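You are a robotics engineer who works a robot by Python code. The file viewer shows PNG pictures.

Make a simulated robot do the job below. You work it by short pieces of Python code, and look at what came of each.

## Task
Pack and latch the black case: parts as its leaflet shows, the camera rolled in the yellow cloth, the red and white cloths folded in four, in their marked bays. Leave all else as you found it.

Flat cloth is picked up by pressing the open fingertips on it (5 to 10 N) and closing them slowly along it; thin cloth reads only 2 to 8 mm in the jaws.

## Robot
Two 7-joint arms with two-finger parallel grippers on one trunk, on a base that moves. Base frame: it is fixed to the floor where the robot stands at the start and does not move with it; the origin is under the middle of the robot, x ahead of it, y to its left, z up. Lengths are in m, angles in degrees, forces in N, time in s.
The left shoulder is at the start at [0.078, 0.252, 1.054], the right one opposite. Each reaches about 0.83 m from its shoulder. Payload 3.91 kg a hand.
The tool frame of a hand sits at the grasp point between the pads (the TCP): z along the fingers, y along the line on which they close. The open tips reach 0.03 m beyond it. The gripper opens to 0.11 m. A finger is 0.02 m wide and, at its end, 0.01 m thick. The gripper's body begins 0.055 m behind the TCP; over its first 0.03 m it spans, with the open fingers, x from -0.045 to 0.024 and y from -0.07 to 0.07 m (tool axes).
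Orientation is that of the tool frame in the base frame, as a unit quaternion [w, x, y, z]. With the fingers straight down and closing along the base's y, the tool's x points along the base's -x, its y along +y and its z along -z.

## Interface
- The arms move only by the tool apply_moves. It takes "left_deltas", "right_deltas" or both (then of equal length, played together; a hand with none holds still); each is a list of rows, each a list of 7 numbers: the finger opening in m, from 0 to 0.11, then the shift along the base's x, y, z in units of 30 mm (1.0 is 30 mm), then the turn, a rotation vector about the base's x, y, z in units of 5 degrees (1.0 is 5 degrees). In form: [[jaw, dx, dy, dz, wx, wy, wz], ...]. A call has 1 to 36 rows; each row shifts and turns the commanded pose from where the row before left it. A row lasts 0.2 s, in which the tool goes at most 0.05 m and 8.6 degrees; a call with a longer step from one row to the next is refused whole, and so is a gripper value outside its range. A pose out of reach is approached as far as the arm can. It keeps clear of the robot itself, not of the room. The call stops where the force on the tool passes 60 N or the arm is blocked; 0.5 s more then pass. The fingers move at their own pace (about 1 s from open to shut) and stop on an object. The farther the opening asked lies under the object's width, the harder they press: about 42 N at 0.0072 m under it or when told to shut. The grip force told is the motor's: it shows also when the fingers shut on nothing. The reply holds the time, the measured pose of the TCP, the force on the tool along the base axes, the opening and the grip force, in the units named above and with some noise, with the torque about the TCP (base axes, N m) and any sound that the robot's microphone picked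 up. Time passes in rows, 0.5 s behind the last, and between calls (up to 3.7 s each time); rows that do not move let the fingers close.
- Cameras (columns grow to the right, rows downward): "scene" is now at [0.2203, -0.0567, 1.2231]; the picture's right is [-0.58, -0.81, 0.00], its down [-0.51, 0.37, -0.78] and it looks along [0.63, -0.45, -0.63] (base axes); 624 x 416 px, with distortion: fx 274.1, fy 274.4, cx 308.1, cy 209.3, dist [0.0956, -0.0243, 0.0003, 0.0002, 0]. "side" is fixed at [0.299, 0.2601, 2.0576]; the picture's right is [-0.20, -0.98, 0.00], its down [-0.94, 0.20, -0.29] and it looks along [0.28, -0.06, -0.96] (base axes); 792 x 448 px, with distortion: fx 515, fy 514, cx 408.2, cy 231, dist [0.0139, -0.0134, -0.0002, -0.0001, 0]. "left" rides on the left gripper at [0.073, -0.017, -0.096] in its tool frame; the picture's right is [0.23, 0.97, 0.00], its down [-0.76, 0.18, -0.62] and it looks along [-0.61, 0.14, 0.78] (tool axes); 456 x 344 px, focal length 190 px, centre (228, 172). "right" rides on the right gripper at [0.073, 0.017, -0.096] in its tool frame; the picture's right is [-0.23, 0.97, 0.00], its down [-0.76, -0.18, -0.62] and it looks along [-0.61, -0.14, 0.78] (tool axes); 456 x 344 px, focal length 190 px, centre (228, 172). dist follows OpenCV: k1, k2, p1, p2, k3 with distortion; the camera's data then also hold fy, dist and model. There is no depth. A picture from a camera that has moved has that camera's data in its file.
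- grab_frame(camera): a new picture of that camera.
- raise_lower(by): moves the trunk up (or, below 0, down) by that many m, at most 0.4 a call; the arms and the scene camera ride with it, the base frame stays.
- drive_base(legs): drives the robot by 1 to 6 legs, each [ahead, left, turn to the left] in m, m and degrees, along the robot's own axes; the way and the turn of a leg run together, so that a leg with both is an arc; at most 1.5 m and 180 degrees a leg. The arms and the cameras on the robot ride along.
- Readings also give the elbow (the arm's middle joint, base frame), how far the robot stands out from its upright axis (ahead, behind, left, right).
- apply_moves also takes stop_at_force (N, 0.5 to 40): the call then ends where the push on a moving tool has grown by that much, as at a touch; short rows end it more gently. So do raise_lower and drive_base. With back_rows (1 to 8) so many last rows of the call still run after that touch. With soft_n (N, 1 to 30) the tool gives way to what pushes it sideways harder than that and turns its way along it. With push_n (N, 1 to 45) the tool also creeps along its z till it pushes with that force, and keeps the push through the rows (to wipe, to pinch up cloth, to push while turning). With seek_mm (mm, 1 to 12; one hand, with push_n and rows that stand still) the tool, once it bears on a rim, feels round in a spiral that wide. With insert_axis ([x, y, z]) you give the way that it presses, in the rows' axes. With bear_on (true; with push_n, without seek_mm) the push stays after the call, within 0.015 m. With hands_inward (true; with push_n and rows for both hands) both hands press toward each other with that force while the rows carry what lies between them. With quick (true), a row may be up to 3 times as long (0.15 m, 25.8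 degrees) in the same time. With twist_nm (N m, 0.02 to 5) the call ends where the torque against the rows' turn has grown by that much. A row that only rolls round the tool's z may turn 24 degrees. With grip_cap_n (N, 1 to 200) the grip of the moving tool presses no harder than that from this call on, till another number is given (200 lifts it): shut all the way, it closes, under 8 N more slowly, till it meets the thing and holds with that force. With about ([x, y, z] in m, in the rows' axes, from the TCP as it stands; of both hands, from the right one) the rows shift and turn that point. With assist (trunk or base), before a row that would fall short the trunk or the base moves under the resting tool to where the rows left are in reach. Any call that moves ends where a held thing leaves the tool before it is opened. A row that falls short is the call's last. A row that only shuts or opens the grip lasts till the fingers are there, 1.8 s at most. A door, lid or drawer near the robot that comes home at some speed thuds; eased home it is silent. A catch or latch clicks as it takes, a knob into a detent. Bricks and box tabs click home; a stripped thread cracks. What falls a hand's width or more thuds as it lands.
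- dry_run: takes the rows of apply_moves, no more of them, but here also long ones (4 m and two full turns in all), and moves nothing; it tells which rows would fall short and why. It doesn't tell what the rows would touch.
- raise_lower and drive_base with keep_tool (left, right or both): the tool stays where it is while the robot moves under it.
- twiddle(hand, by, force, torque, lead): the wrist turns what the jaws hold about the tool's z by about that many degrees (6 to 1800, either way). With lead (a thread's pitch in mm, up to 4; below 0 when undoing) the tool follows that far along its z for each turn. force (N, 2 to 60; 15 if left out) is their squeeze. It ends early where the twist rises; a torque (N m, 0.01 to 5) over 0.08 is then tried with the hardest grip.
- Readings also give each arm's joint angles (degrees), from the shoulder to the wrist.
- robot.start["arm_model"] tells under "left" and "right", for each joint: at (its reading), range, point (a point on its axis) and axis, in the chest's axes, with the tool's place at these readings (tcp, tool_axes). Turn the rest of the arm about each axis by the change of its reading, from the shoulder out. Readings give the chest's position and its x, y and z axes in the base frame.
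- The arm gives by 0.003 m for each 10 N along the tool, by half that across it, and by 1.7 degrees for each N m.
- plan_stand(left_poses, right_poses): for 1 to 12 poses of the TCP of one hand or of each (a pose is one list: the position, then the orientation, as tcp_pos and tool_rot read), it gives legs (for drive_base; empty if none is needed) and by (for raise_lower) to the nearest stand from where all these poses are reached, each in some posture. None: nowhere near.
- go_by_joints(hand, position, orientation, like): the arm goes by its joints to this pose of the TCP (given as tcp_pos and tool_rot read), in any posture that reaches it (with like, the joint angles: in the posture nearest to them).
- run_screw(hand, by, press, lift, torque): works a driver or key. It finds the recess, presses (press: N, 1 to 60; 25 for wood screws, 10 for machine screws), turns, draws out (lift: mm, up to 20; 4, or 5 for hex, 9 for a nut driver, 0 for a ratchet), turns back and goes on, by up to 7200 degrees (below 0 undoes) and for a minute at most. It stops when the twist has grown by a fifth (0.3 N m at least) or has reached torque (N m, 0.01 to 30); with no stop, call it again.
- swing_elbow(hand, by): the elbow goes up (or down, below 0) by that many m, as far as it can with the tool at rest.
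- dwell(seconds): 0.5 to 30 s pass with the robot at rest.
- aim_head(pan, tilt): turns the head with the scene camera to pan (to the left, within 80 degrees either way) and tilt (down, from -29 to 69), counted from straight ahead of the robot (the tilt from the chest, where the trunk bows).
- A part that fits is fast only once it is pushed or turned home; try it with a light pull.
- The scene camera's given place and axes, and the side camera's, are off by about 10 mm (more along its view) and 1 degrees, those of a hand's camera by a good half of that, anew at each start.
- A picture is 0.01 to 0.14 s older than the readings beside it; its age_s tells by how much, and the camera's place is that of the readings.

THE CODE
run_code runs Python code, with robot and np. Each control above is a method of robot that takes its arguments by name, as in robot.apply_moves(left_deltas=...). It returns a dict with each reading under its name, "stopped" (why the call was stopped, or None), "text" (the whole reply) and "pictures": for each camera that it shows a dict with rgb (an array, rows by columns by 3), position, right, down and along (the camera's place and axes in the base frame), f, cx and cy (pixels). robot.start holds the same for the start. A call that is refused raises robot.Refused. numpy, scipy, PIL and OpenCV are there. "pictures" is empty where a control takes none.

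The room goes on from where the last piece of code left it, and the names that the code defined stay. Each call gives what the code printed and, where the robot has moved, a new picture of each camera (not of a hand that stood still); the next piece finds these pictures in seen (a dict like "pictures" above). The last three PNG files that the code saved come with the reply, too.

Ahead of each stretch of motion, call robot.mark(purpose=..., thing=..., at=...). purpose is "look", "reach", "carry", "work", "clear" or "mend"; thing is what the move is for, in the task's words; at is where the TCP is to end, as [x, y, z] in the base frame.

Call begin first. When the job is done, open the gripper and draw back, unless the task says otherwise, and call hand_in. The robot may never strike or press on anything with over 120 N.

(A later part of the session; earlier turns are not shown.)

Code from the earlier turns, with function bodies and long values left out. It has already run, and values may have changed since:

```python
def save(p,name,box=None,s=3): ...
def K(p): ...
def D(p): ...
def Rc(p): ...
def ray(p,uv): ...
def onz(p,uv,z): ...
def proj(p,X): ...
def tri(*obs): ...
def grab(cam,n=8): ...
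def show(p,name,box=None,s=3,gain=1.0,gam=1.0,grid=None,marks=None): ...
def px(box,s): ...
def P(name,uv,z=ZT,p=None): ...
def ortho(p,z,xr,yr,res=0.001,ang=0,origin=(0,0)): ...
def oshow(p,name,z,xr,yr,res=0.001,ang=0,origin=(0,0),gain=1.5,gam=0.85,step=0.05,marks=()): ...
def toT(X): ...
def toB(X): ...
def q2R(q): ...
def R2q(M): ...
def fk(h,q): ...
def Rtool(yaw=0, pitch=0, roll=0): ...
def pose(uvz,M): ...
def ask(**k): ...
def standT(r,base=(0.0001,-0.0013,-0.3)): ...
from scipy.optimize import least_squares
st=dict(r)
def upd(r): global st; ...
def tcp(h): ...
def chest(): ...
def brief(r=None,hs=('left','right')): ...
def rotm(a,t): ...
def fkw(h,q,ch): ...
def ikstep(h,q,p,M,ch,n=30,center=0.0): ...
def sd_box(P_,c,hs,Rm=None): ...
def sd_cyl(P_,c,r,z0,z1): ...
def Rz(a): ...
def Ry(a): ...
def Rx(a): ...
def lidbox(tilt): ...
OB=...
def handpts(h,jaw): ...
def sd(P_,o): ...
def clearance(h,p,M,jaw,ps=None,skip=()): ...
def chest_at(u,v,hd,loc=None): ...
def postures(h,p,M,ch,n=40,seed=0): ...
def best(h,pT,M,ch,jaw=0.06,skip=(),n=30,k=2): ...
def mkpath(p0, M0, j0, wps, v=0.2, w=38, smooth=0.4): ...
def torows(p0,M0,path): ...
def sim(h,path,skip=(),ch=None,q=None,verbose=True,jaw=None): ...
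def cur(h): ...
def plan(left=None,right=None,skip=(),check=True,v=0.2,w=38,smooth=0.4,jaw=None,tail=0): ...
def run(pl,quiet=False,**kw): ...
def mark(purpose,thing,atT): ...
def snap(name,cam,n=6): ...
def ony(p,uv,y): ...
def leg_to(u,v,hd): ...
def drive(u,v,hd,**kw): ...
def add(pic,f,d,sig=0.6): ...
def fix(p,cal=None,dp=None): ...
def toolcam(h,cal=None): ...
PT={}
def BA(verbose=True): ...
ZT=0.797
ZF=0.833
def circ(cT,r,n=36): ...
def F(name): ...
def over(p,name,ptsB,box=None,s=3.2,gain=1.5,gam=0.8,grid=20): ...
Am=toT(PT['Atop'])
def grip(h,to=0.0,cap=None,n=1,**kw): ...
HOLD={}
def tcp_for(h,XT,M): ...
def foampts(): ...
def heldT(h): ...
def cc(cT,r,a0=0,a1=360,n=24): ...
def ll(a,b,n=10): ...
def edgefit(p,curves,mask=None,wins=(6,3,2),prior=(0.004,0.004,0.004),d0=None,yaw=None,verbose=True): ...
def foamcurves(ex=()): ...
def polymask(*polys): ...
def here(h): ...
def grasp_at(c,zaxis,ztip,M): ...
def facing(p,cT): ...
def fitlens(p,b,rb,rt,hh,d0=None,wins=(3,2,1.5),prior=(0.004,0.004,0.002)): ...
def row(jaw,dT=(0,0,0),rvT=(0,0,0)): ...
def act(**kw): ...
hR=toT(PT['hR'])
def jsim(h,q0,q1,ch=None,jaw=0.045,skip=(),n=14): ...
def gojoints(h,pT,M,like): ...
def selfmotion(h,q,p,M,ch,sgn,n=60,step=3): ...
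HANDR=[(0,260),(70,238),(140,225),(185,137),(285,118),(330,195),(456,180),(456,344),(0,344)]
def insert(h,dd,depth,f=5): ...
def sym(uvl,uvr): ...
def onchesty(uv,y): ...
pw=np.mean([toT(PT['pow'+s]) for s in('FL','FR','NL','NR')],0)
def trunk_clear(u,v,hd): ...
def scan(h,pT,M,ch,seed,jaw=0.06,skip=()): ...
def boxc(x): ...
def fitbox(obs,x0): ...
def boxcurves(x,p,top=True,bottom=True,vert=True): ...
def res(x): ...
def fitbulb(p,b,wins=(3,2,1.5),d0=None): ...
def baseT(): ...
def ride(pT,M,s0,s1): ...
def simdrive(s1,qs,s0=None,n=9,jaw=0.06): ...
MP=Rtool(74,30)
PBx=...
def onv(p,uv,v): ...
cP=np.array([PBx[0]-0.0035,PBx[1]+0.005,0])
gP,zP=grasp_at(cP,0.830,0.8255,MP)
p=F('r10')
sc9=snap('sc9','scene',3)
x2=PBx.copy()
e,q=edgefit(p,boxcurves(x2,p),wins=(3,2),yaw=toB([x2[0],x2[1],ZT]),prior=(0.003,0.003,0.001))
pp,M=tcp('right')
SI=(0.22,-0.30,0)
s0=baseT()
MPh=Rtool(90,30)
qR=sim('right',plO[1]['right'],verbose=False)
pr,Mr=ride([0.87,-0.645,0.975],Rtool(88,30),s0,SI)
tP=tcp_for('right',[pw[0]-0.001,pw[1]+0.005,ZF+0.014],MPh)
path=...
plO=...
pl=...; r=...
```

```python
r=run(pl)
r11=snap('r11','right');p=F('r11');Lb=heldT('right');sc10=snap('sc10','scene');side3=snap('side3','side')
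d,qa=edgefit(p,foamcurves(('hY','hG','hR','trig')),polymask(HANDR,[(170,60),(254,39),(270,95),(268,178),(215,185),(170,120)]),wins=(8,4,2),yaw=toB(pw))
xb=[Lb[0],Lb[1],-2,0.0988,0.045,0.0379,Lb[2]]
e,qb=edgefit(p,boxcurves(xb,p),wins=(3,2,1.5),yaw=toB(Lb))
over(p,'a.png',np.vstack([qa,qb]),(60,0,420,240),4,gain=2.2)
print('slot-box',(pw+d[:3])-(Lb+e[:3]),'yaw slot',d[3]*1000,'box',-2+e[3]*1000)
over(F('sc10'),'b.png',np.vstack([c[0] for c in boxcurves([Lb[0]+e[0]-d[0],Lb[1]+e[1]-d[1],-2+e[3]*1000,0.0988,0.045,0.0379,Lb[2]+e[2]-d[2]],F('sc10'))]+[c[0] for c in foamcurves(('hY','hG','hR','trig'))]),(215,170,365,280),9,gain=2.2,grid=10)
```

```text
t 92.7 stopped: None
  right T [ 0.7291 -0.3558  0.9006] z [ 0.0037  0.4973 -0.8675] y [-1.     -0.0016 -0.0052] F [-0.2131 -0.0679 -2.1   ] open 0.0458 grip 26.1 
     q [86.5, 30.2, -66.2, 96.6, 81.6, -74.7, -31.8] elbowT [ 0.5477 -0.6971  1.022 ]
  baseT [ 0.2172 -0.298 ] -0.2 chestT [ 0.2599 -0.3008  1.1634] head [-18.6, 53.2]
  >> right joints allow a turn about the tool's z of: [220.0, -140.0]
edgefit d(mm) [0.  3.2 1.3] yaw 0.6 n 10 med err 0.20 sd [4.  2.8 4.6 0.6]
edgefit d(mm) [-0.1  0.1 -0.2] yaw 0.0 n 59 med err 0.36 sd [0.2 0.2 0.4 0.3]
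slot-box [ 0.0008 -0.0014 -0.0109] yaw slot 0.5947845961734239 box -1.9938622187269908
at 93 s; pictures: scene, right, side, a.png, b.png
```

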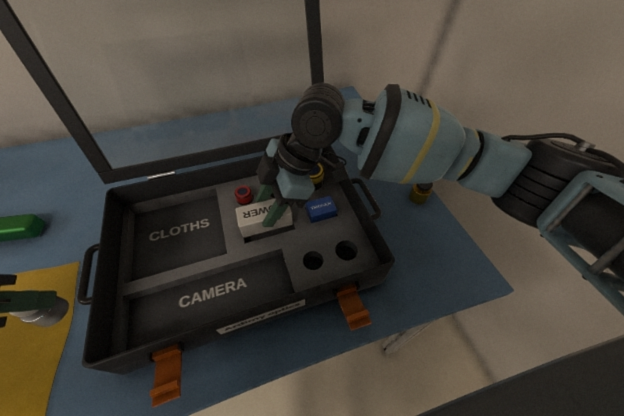

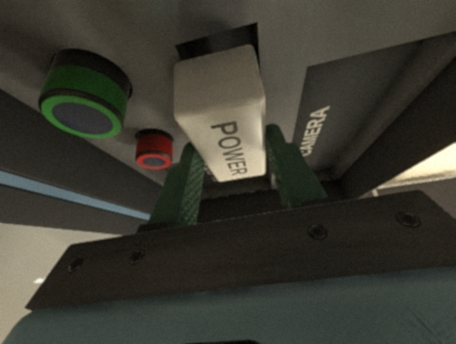

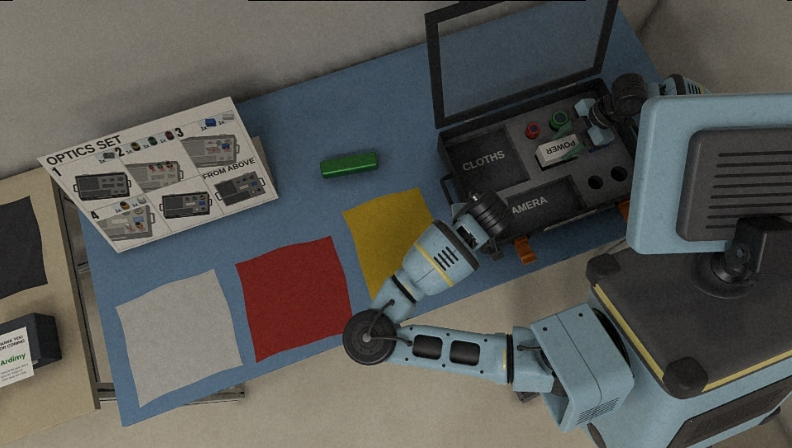

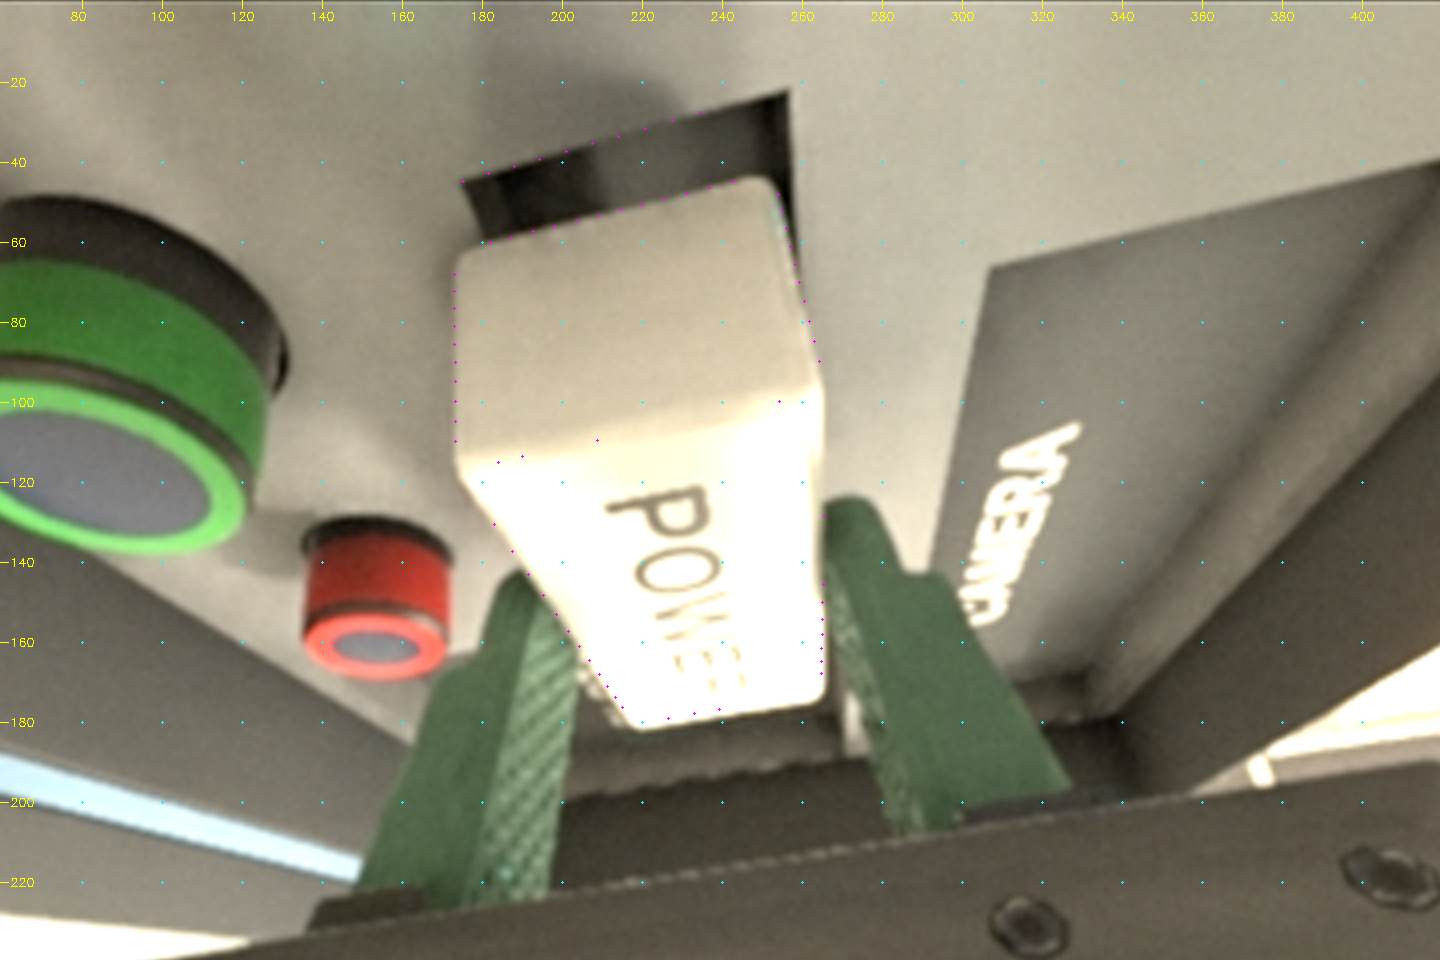

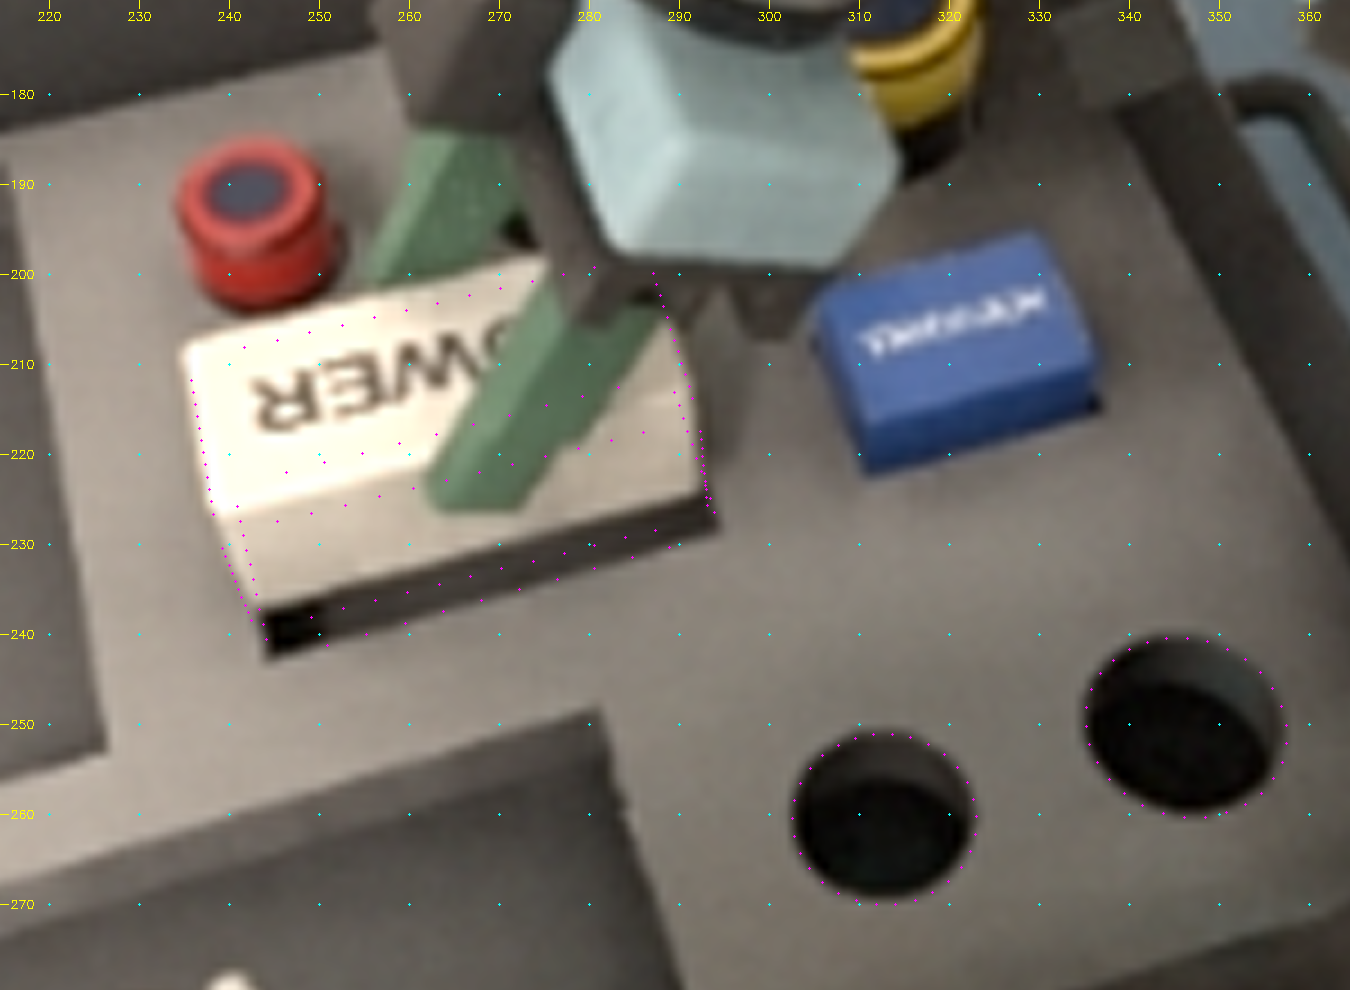

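```python
f4=px((60,0),4);p=F('r11')
sw,sl=0.0482,0.1025
sFR=toB([pw[0]+sw/2,pw[1]-sl/2,ZF]);sNR=toB([pw[0]-sw/2,pw[1]-sl/2,ZF]);cFR=toB([0.6722,-0.3605,ZF])
def lres(p,d,uv,ax,val): return (toT(onz(p,uv,ZF+d[2]))[ax]-d[ax]-val)*1000
def f(d):
    return np.r_[proj(p,sFR+toB(d))[0]-f4(461,182),proj(p,sNR+toB(d))[0]-f4(790,90),proj(p,cFR+toB(d))[0]-f4(989,266),0.5*(proj(p,toB(np.array([hR[0],hR[1],0.858])+d))[0]-f4(376,647)),
      lres(p,d,f4(1438,160),1,-0.3605),lres(p,d,f4(930,570),0,0.6722),lres(p,d,f4(797,255),0,pw[0]-sw/2)]
s=least_squares(f,np.zeros(3),x_scale=0.001);print(s.x*1000,s.fun.round(1));d3=s.x
print('slot-box',(pw+d3)-(Lb+e[:3]))
xb2=[Lb[0]+e[0]-d3[0],Lb[1]+e[1]-d3[1],-2,0.0988,0.0445,0.0379,Lb[2]+e[2]-d3[2]];print(xb2)
over(F('sc10'),'a.png',np.vstack([c[0] for c in boxcurves(xb2,F('sc10'))]+[sFR,sNR,cFR]),(225,185,315,255),12,gain=2,grid=10)
over(F('side3'),'b.png',np.vstack([c[0] for c in boxcurves(xb2,F('side3'))]+[sFR,sNR,cFR]),(520,125,595,180),14,gain=2,grid=10)
```

```text
[-5.361   4.93    1.1718] [-0.6  2.  -0.1  0.1  1.  -0.6  0.7  0.   2.1 -0.3  0.5]
slot-box [-0.0045  0.0004 -0.0111]
[np.float64(0.7338678320497137), np.float64(-0.3471571817011948), -2, 0.0988, 0.0445, 0.0379, np.float64(0.8442353574159893)]
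at 93 s; pictures: a.png, b.png
```

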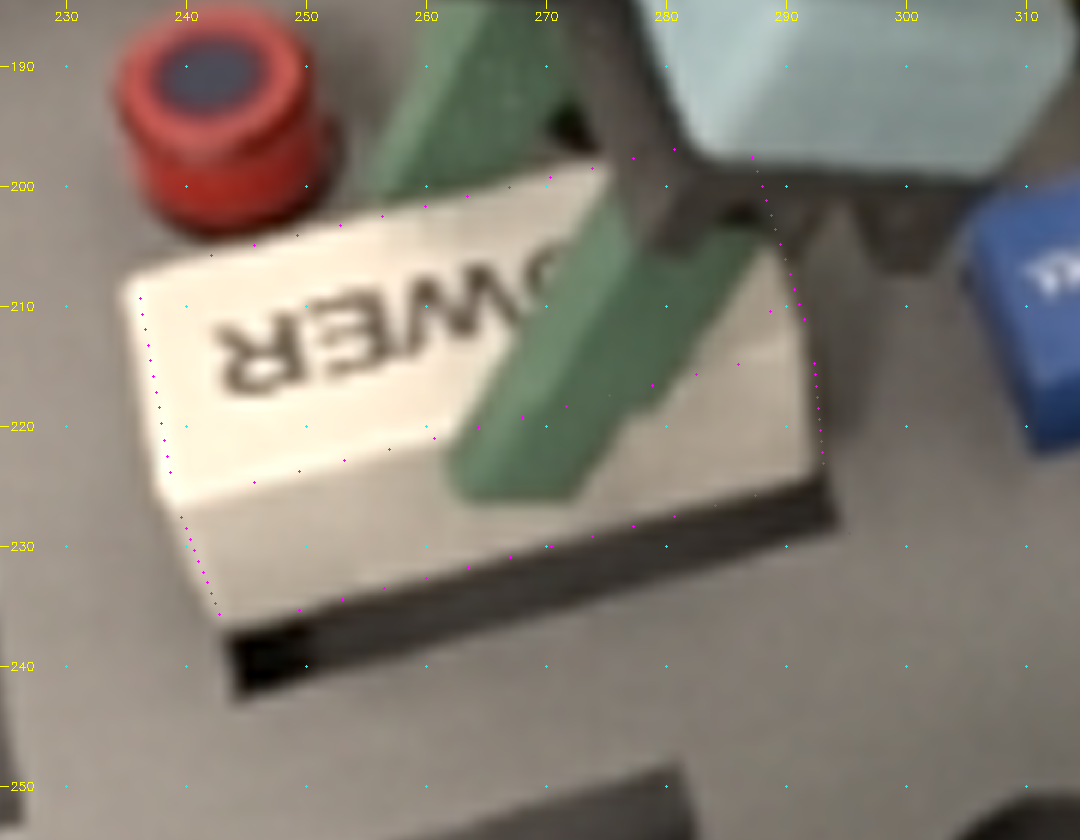

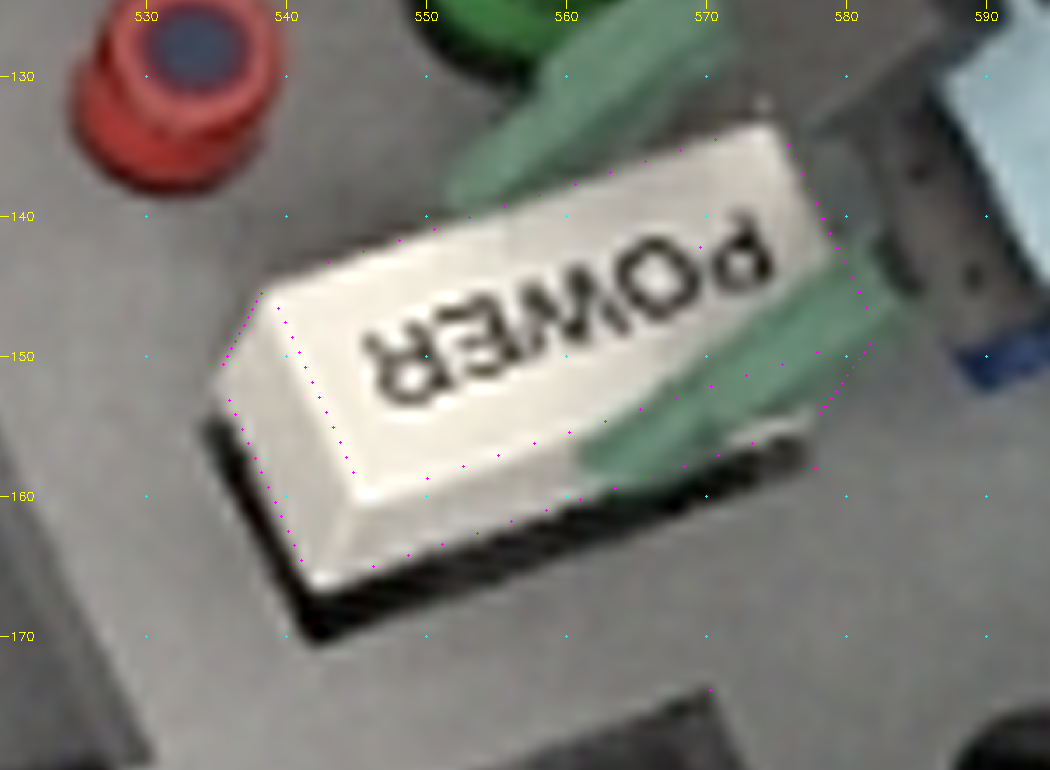

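```python
p0=here('right');M0=cur('right')[1];M1=Rz(1.9)@M0;dd=np.array([-0.0038,-0.0003,0])
pl=plan(right=[(p0+dd+[0,0,-0.003],M1,0.0,0.015),(p0+dd+[0,0,-0.041],M1,0.0,0.025)],check=False,smooth=0.2)
r=run(pl,stop_at_force=5);print('went down',p0[2]-here('right')[2])
sc11=snap('sc11','scene',4);show(sc11,'a.png',(215,150,365,280),7,gain=2,gam=0.8)
r12=snap('r12','right',4);show(r12,'b.png',(100,0,360,240),4,gain=2,gam=0.8)
```

```text
t 95.4 stopped: stopped in row 11 (right hand): the force on the tool changed by as much as was asked; the commanded pose now lies on the row's line, as far along as the tool got
  right T [ 0.7256 -0.3552  0.8685] z [-0.0168  0.4978 -0.8671] y [-0.9995 -0.0312  0.0015] F [-0.3273 -0.1512 -1.2   ] open 0.0458 grip 26.9 
     q [83.6, 29.7, -67.1, 94.6, 80.5, -72.7, -35.7] elbowT [ 0.5413 -0.6941  1.007 ]
  baseT [ 0.2172 -0.2981] -0.2 chestT [ 0.2597 -0.3008  1.1634] head [-18.6, 53.2]
  >> right joints allow a turn about the tool's z of: [210.0, -130.0]
  >> stopped in row 11 (right hand): the force on the tool changed by as much as was asked; the commanded pose now lies on the row's line, as far along as the tool got
went down 0.03342105706199683
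at 95 s; pictures: scene, right, side, a.png, b.png
```

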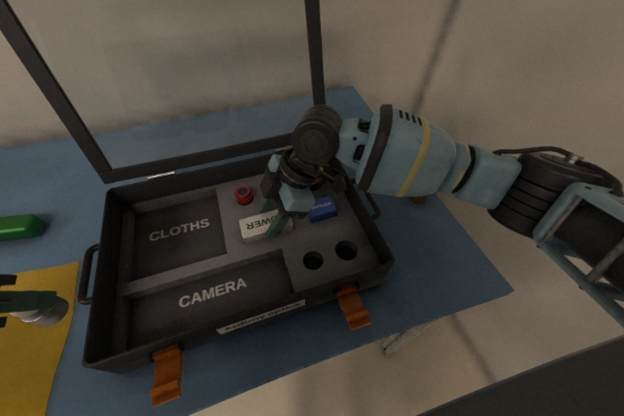

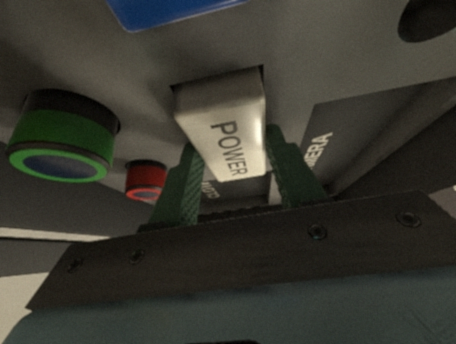

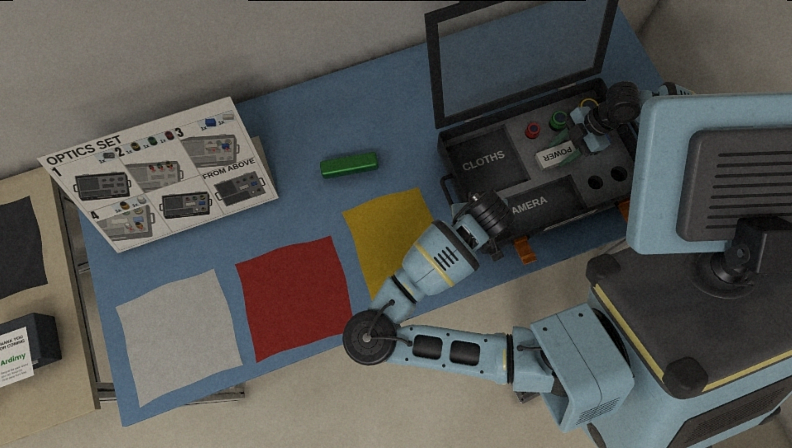

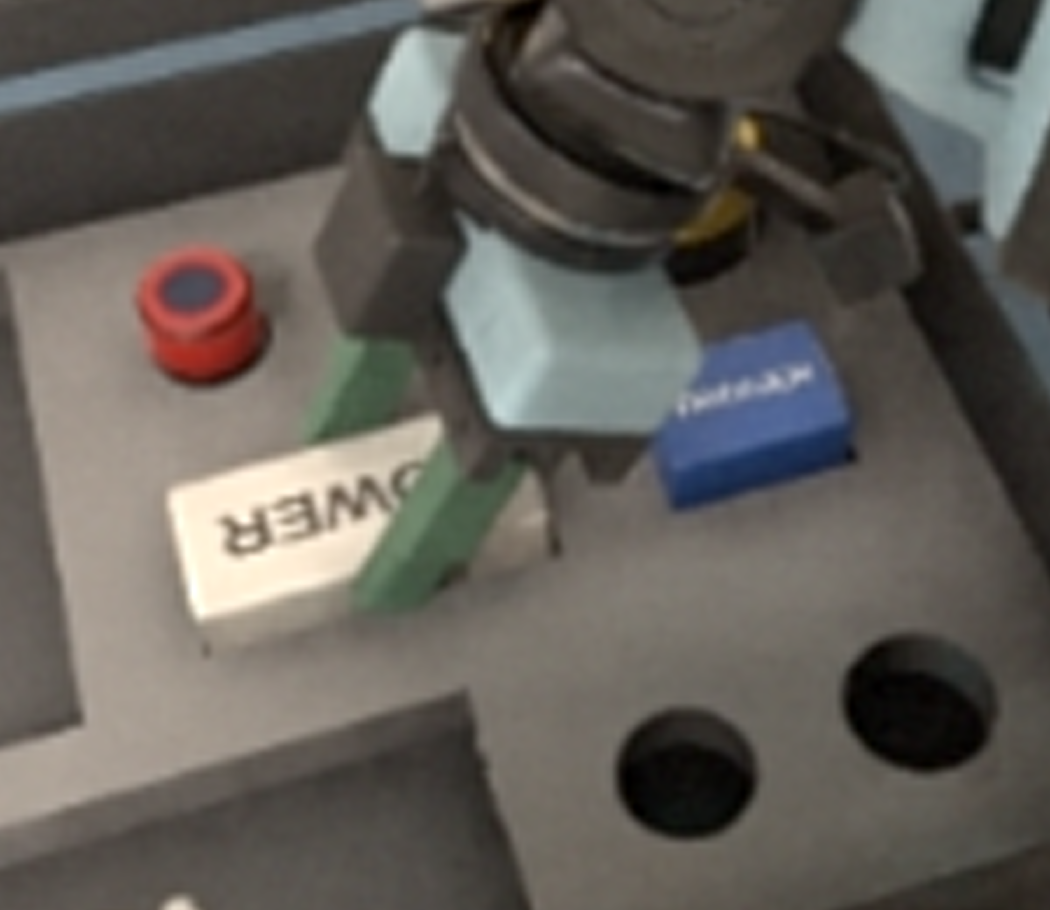

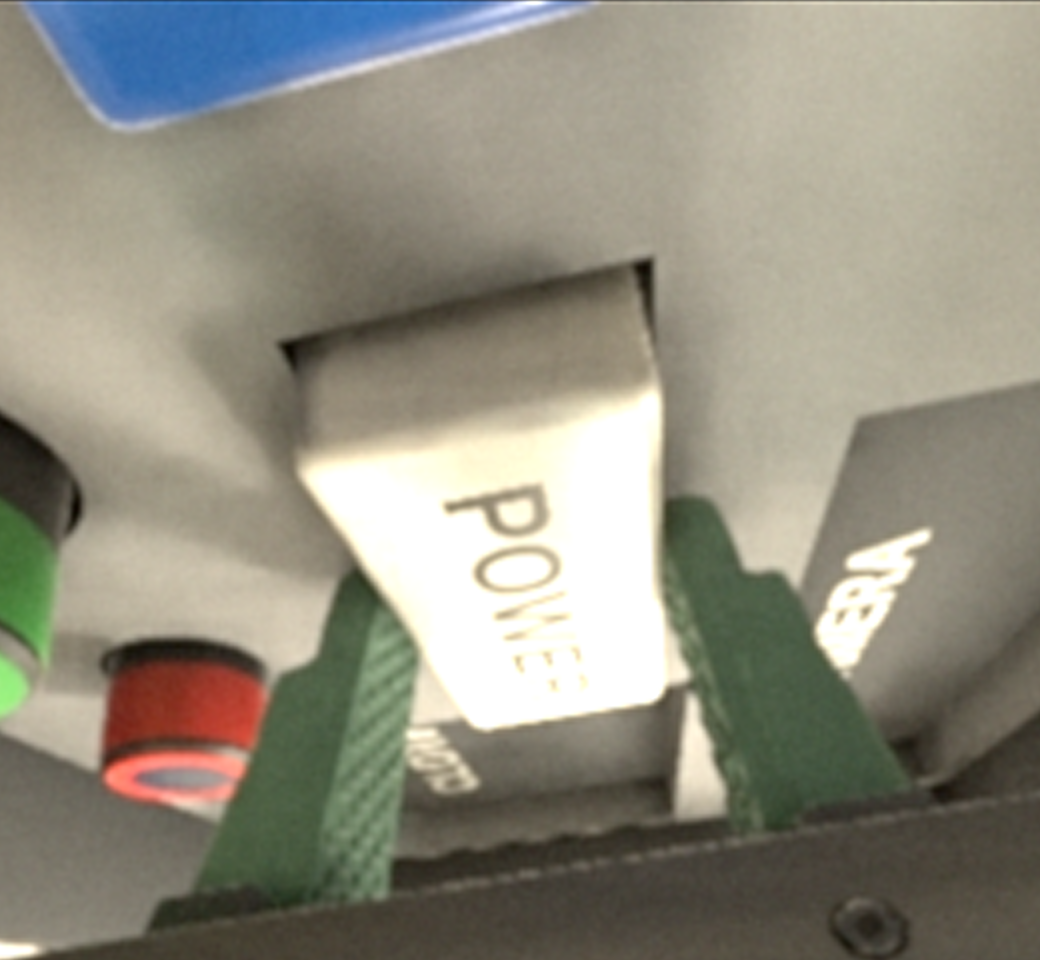

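```python
mark('clear','POWER box',here('right')+[0,-0.01,0.06])
grip('right',0.057)
OB['Pin']=('b',[pw[0],pw[1],0.83],[0.0225,0.05,0.019],None)
MA=Rtool(15,12);gA,zA=grasp_at(Am+[-0.003,0.005,0],0.843,0.836,MA);print(gA)
pl=plan(right=[(here('right')+[0,-0.008,0.05],None,0.057,0.12),([0.72,-0.52,0.955],Rtool(60,22),0.06),(gA-0.075*zA,MA,0.062),(gA,MA,0.062,0.1)],skip=('A','Pin'),w=42)
mark('reach','amber bottle',gA)
r=run(pl)
r13=snap('r13','right');p=F('r13');bA=np.array([Am[0]-0.003,Am[1]+0.005,ZT])
over(p,'a.png',np.vstack([circ(bA,0.019),circ(bA+[0,0,0.032],0.019),circ(bA+[0,0,0.0505],0.015)]),(160,70,300,210),7,gain=2.2,grid=10)
```

```text
t 95.9 stopped: None
  right T [ 0.7256 -0.356   0.8685] z [-0.0154  0.499  -0.8665] y [-0.9995 -0.0308  0.    ] F [-0.5618  0.2904  0.2   ] open 0.0566 grip 0.0 
     q [83.5, 29.8, -67.1, 94.7, 80.5, -72.7, -35.8] elbowT [ 0.5411 -0.695   1.0069]
  baseT [ 0.2172 -0.2981] -0.2 chestT [ 0.2597 -0.3008  1.1634] head [-18.6, 53.2]
  >> right joints allow a turn about the tool's z of: [210.0, -130.0]
[ 0.7105 -0.6892  0.8653]
right rows 18 ikerr 0.0000 margin 30 q [ 81.  68. -66. 106.  72. -74.  21.] elbow [ 0.41 -0.85  1.08] 
   clear [(0.011, 'foam', 'finger', 0), (0.031, 'Gin', 'finger', 0), (0.033, 'wR', 'hand', 0), (0.037, 'Rin', 'finger', 0), (0.037, 'wR', 'finger', 6)]
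dry: every row is in reach
t 100.0 stopped: None
  right T [ 0.7107 -0.6886  0.865 ] z [ 0.2001  0.0567 -0.9781] y [-0.2611  0.9653  0.0025] F [ 0.0833 -0.1143  0.    ] open 0.0627 grip 0.1 
     q [77.1, 67.7, -61.2, 105.7, 71.1, -75.8, 20.4] elbowT [ 0.4043 -0.8508  1.0738]
  baseT [ 0.2172 -0.2981] -0.2 chestT [ 0.2596 -0.3007  1.1639] head [-18.6, 53.2]
  >> right joints allow a turn about the tool's z of: [150.0, -190.0]
at 100 s; pictures: scene, right, side, a.png
```

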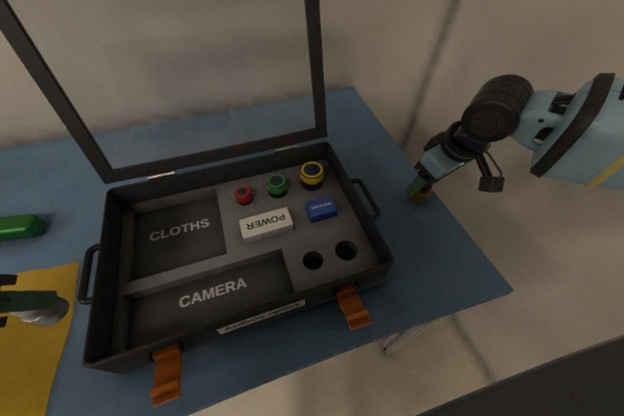

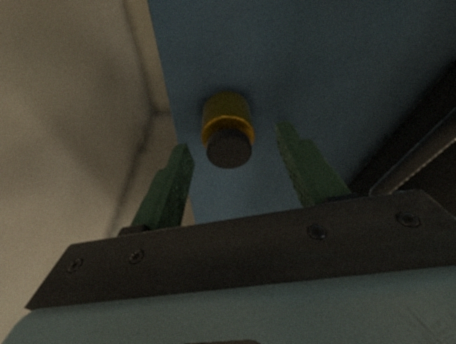

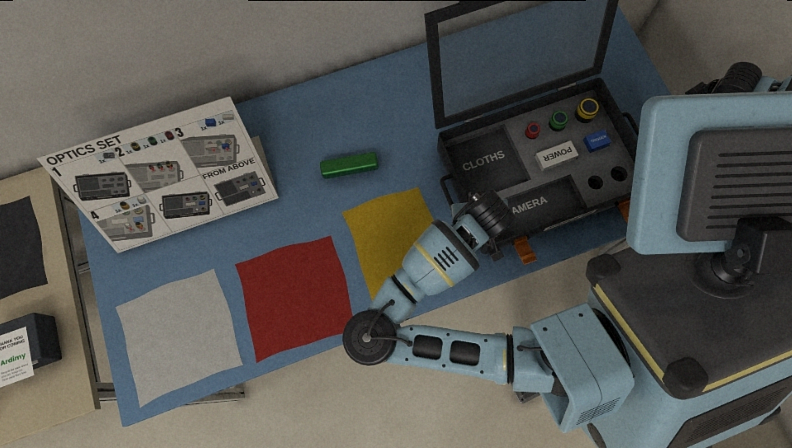

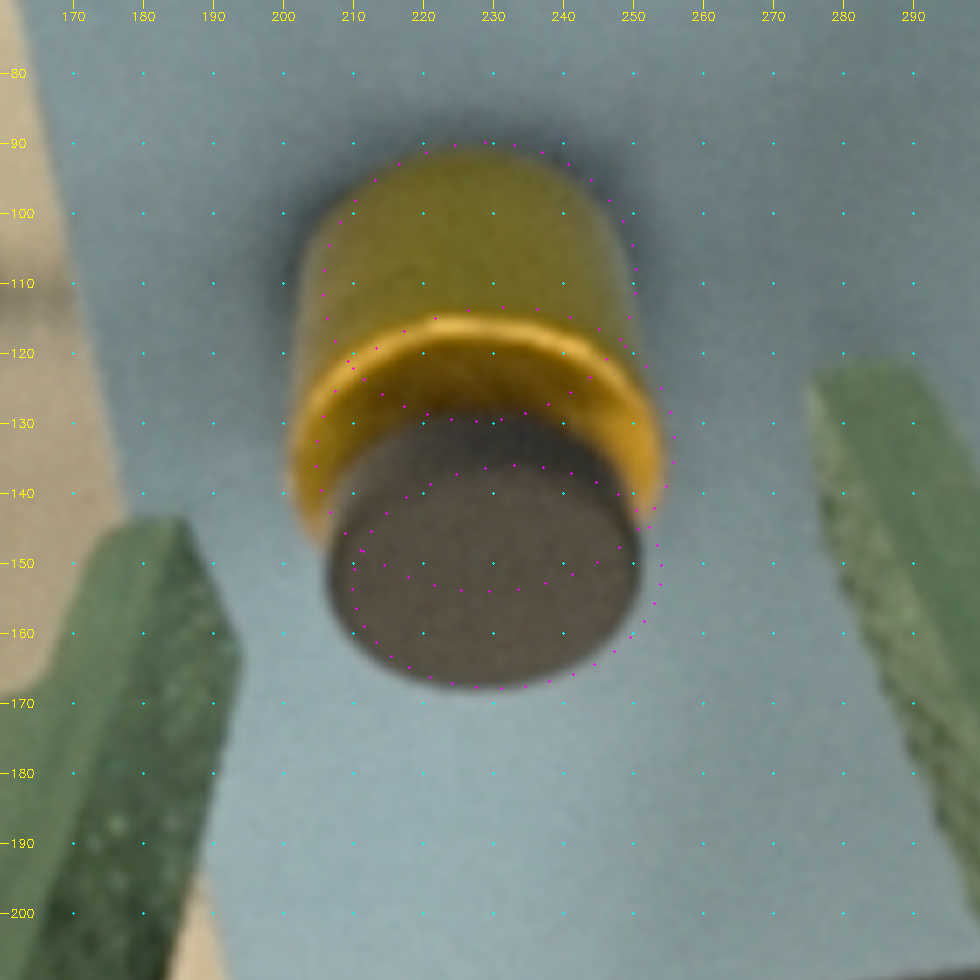

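```python
r=act(right_deltas=[row(0.056,(0.0005,-0.002,0)),row(0)],grip_cap_n=15)
r14=snap('r14','right');p=F('r14')
def fitamber(p,b,wins=(3,2,1.5),d0=None,prior=(0.003,0.003,0.001)):
    a=facing(p,b);b=np.array(b)
    return edgefit(p,[cc(b,0.0188,a-60,a+60,14),cc(b+[0,0,0.0505],0.015,a+80,a+280,20),cc(b+[0,0,0.0425],0.015,a-60,a+60,12)],wins=wins,d0=d0,prior=prior)
e,q=fitamber(p,bA,d0=[0.0005,-0.002,0]);over(p,'b.png',q,(160,70,300,210),5,gain=2.2,grid=10)
pp,M=tcp('right');HOLD['right']=M.T@(toB(bA+e[:3])-pp);print(HOLD['right'],st['right_opening'])
OB.pop('A');hA=toT(PT['hA']);hW=toT(PT['hW'])
MAh=Rtool(10,12);tA=tcp_for('right',[hA[0]-0.003,hA[1]+0.005,ZF+0.014],MAh)
if 0.026<st['right_opening']<0.033:
    pl=plan(right=[(here('right')+[0,0,0.07],None,0,0.14),([0.68,-0.62,0.98],MAh,0),(tA+[0.005,-0.01,0.06],MAh,0),(tA,MAh,0,0.1)],jaw=0.031,v=0.17)
    mark('carry','amber bottle',tA-[0,0,0.036]);r=run(pl)
    r15=snap('r15','right');p=F('r15');Lb=heldT('right')
    d,qa=edgefit(p,foamcurves(('hY','hG','hR','trig','pow')),polymask(HANDR,[(200,140),(202,104),(212,92),(232,87),(250,96),(256,110),(260,140)]),wins=(6,3,2))
    e,qb=fitamber(p,Lb,wins=(2,1.5))
    over(p,'a.png',np.vstack([qa,qb]),(60,0,420,240),4,gain=2.5);print('hole-part',(hA+d[:3])-(Lb+e[:3]))
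```

```text
t 102.6 stopped: None
  right T [ 0.7108 -0.6912  0.8649] z [ 0.1982  0.0546 -0.9786] y [-0.261   0.9654  0.001 ] F [-0.0988  0.0155  0.1   ] open 0.0314 grip 12.6 
     q [77.0, 67.8, -61.1, 105.5, 71.2, -75.8, 20.0] elbowT [ 0.4043 -0.8508  1.0738]
  baseT [ 0.2172 -0.2981] -0.2 chestT [ 0.2596 -0.3008  1.1639] head [-18.6, 53.2]
  >> right joints allow a turn about the tool's z of: [150.0, -190.0]
edgefit d(mm) [ 0.3 -2.3  0.1] yaw 0.0 n 46 med err 0.32 sd [ 0.4  0.2  0.4 10. ]
[ 0.0094 -0.0003  0.0673] 0.0314
right rows 15 ikerr 0.0000 margin 12 q [ 91.  47. -74. 131.  65. -95.  70.] elbow [ 0.51 -0.78  1.06] 
   clear [(0.027, 'wR', 'finger', 13), (0.039, 'wF', 'finger', 14), (0.044, 'table', 'finger', 0), (0.051, 'foam', 'finger', 14), (0.051, 'latchR', 'finger', 14)]
dry: every row is in reach
t 106.0 stopped: None
  right T [ 0.6217 -0.472   0.9147] z [ 0.2045  0.0339 -0.9783] y [-0.1748  0.9846 -0.0024] F [ 0.0679 -0.2131 -3.1   ] open 0.0314 grip 11.8 
     q [85.1, 45.2, -68.0, 131.4, 62.6, -99.1, 67.9] elbowT [ 0.5029 -0.77    1.0381]
  baseT [ 0.2172 -0.298 ] -0.2 chestT [ 0.2598 -0.3008  1.1635] head [-18.6, 53.2]
  >> right joints allow a turn about the tool's z of: [110.0, -250.0]
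edgefit d(mm) [-2.1  3.8 -1. ] yaw 0.0 n 43 med err 0.24 sd [ 0.3  0.3  0.6 10. ]
edgefit d(mm) [-1.9 -0.   2.6] yaw 0.0 n 44 med err 0.42 sd [ 0.4  0.2  0.5 10. ]
hole-part [ 0.0026 -0.0007 -0.0172]
at 106 s; pictures: scene, right, side, b.png, a.png
```

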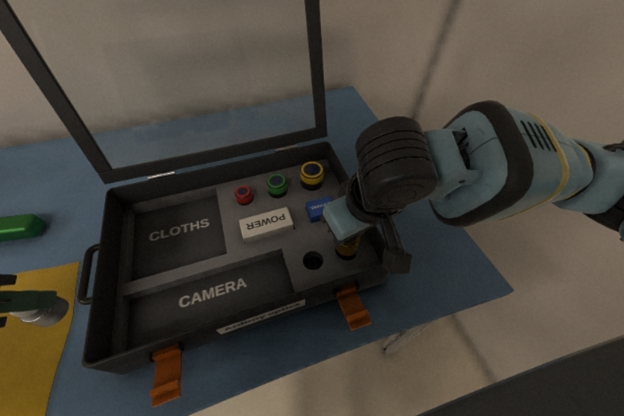

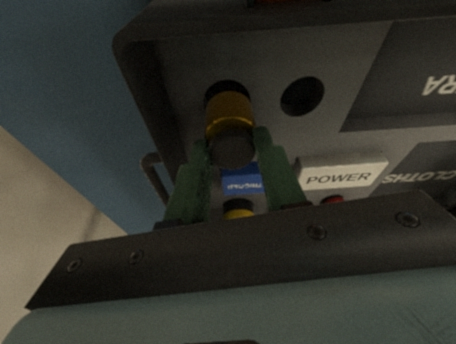

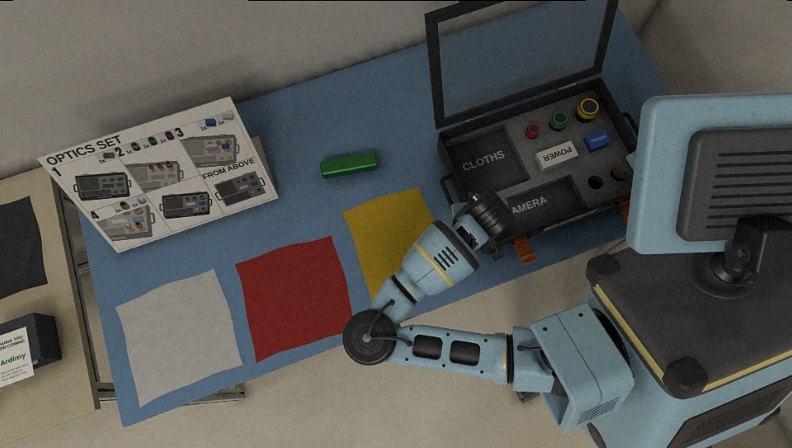

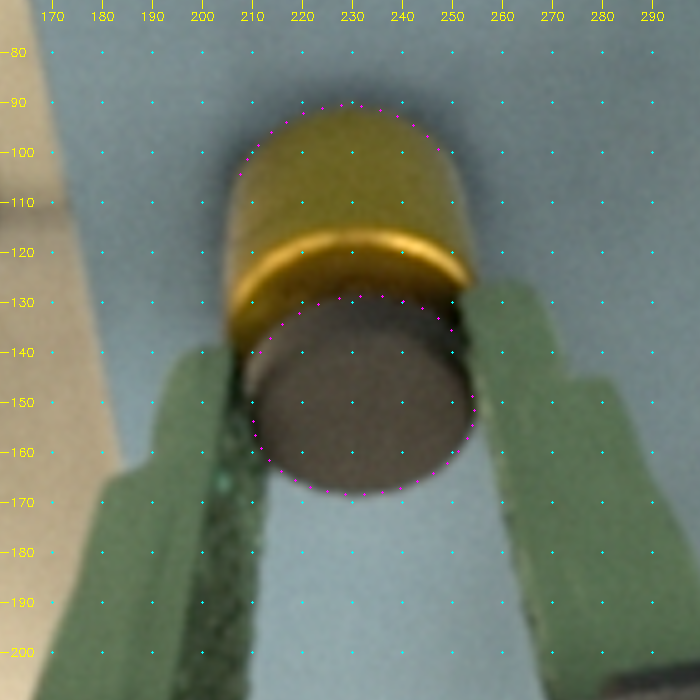

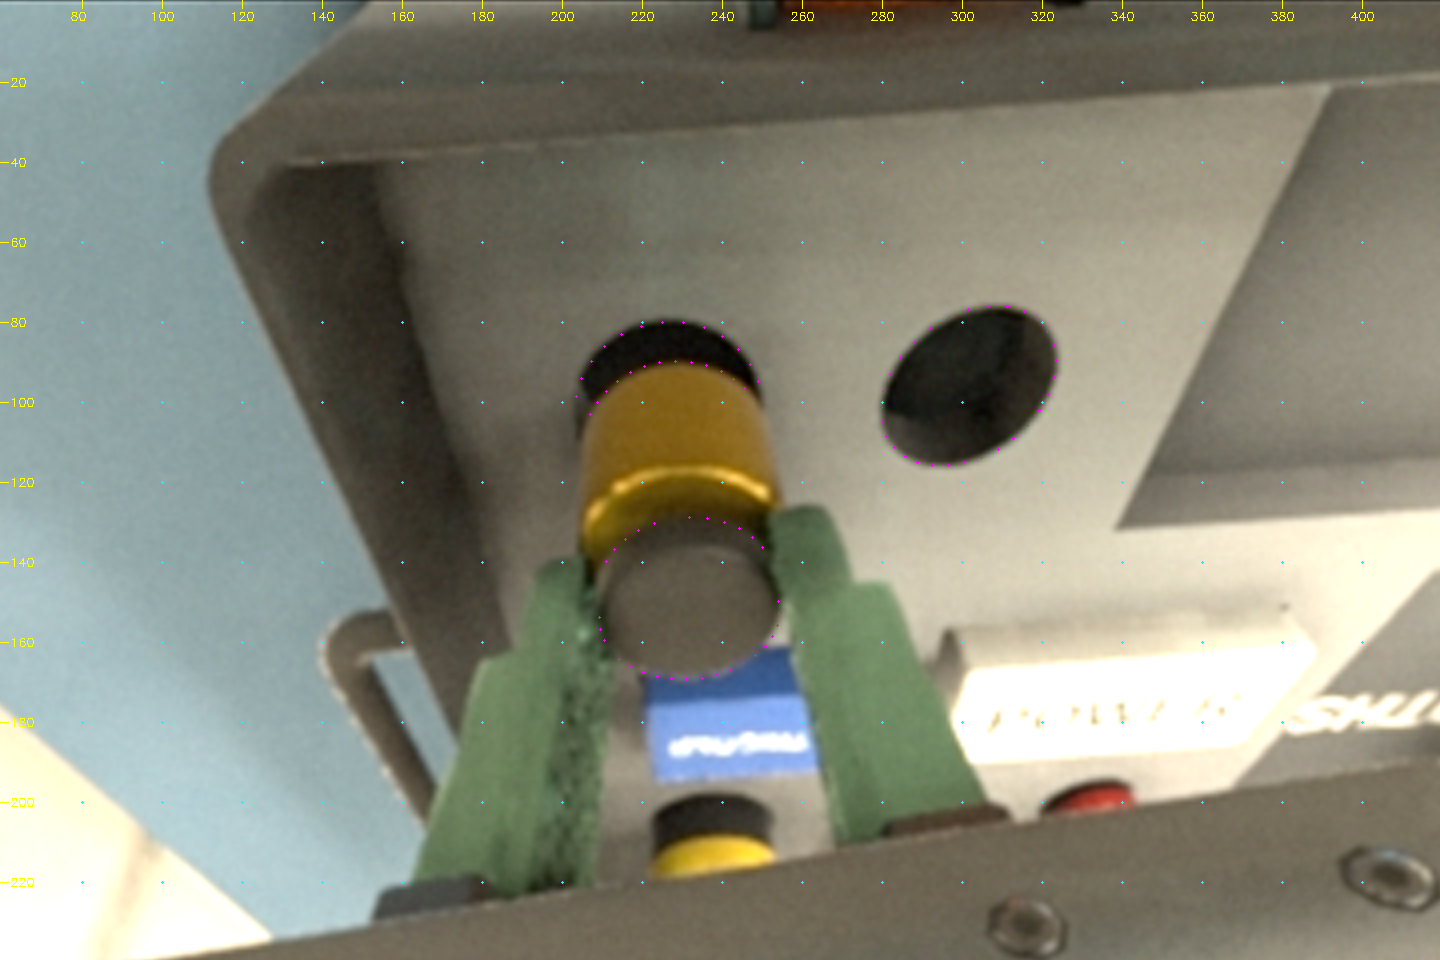

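```python
r=insert('right',(0.001,-0.0007),0.044,4)
r16=snap('r16','right',4);show(r16,'b.png',(100,20,360,240),4,gain=2.5,gam=0.8)
```

```text
t 107.6 stopped: stopped in row 5 (right hand): the force on the tool changed by as much as was asked; the commanded pose now lies on the row's line, as far along as the tool got
  right T [ 0.623  -0.4726  0.9002] z [ 0.2045  0.0339 -0.9783] y [-0.1748  0.9846 -0.0024] F [-0.0988  0.0155 -3.    ] open 0.0314 grip 12.5 
     q [83.5, 45.4, -69.0, 130.6, 60.4, -97.6, 67.1] elbowT [ 0.4989 -0.7704  1.0321]
  baseT [ 0.2172 -0.2981] -0.2 chestT [ 0.2598 -0.3008  1.1635] head [-18.6, 53.2]
  >> right joints allow a turn about the tool's z of: [110.0, -250.0]
  >> stopped in row 5 (right hand): the force on the tool changed by as much as was asked; the commanded pose now lies on the row's line, as far along as the tool got
went down 0.014592645417833228
at 108 s; pictures: scene, right, side, b.png
```

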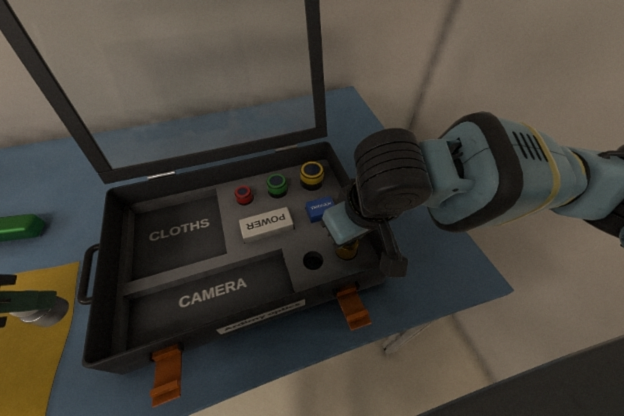

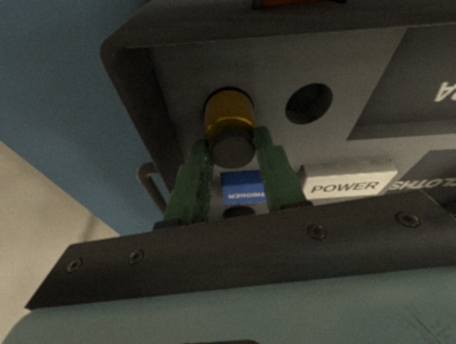

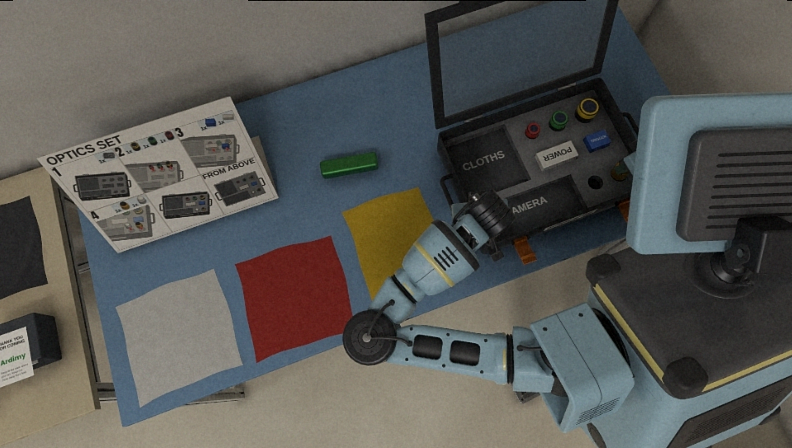

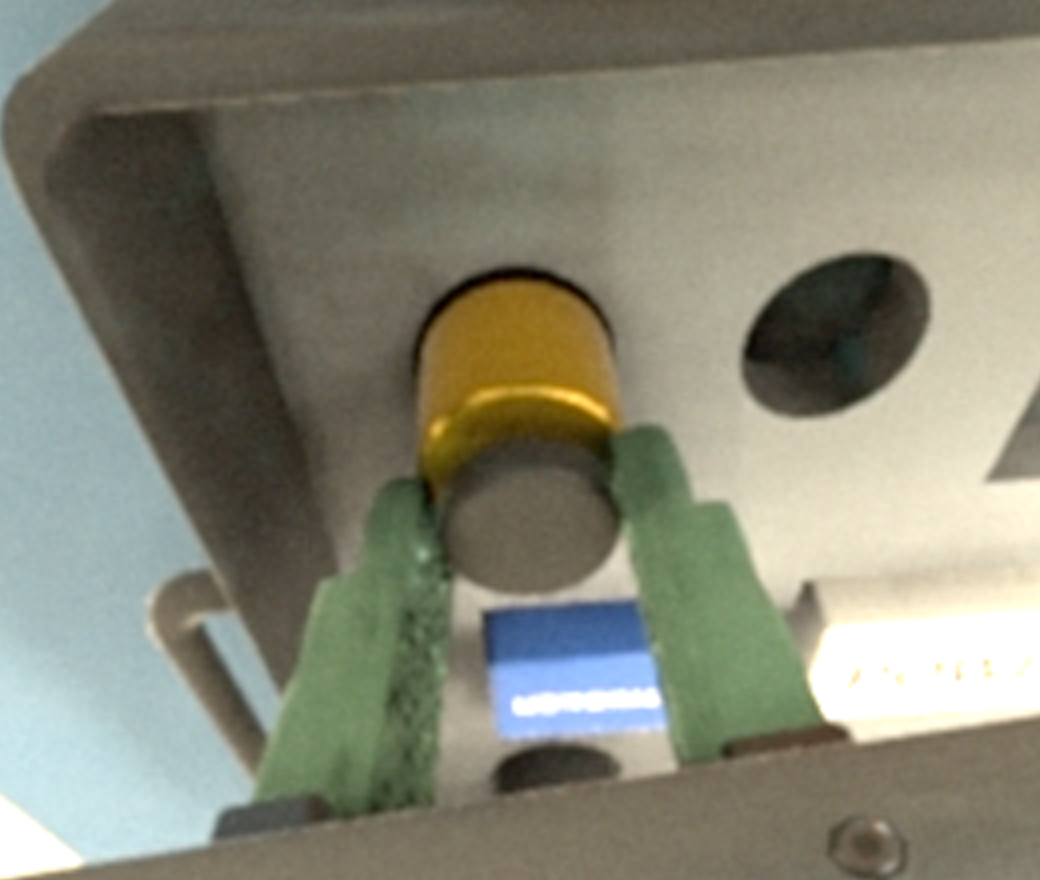

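```python
r16=snap('r16','right',14);p=F('r16');Lb=heldT('right')
d,qa=edgefit(p,foamcurves(('hY','hG','hR','trig','pow','hA'))+[cc(hA,0.021,110,250)],None,wins=(2,1.5),d0=[-0.0021,0.0038,-0.001])
print('hole-part',(hA+d[:3])-Lb)
over(p,'a.png',np.vstack([qa,circ(Lb,0.0192,48)]),(190,75,270,145),14,gain=3,grid=10)
```

```text
edgefit d(mm) [-2.6  3.9 -0.6] yaw 0.0 n 52 med err 0.22 sd [ 0.3  0.2  0.4 10. ]
hole-part [-0.0011 -0.0001  0.0003]
at 108 s; pictures: a.png
```

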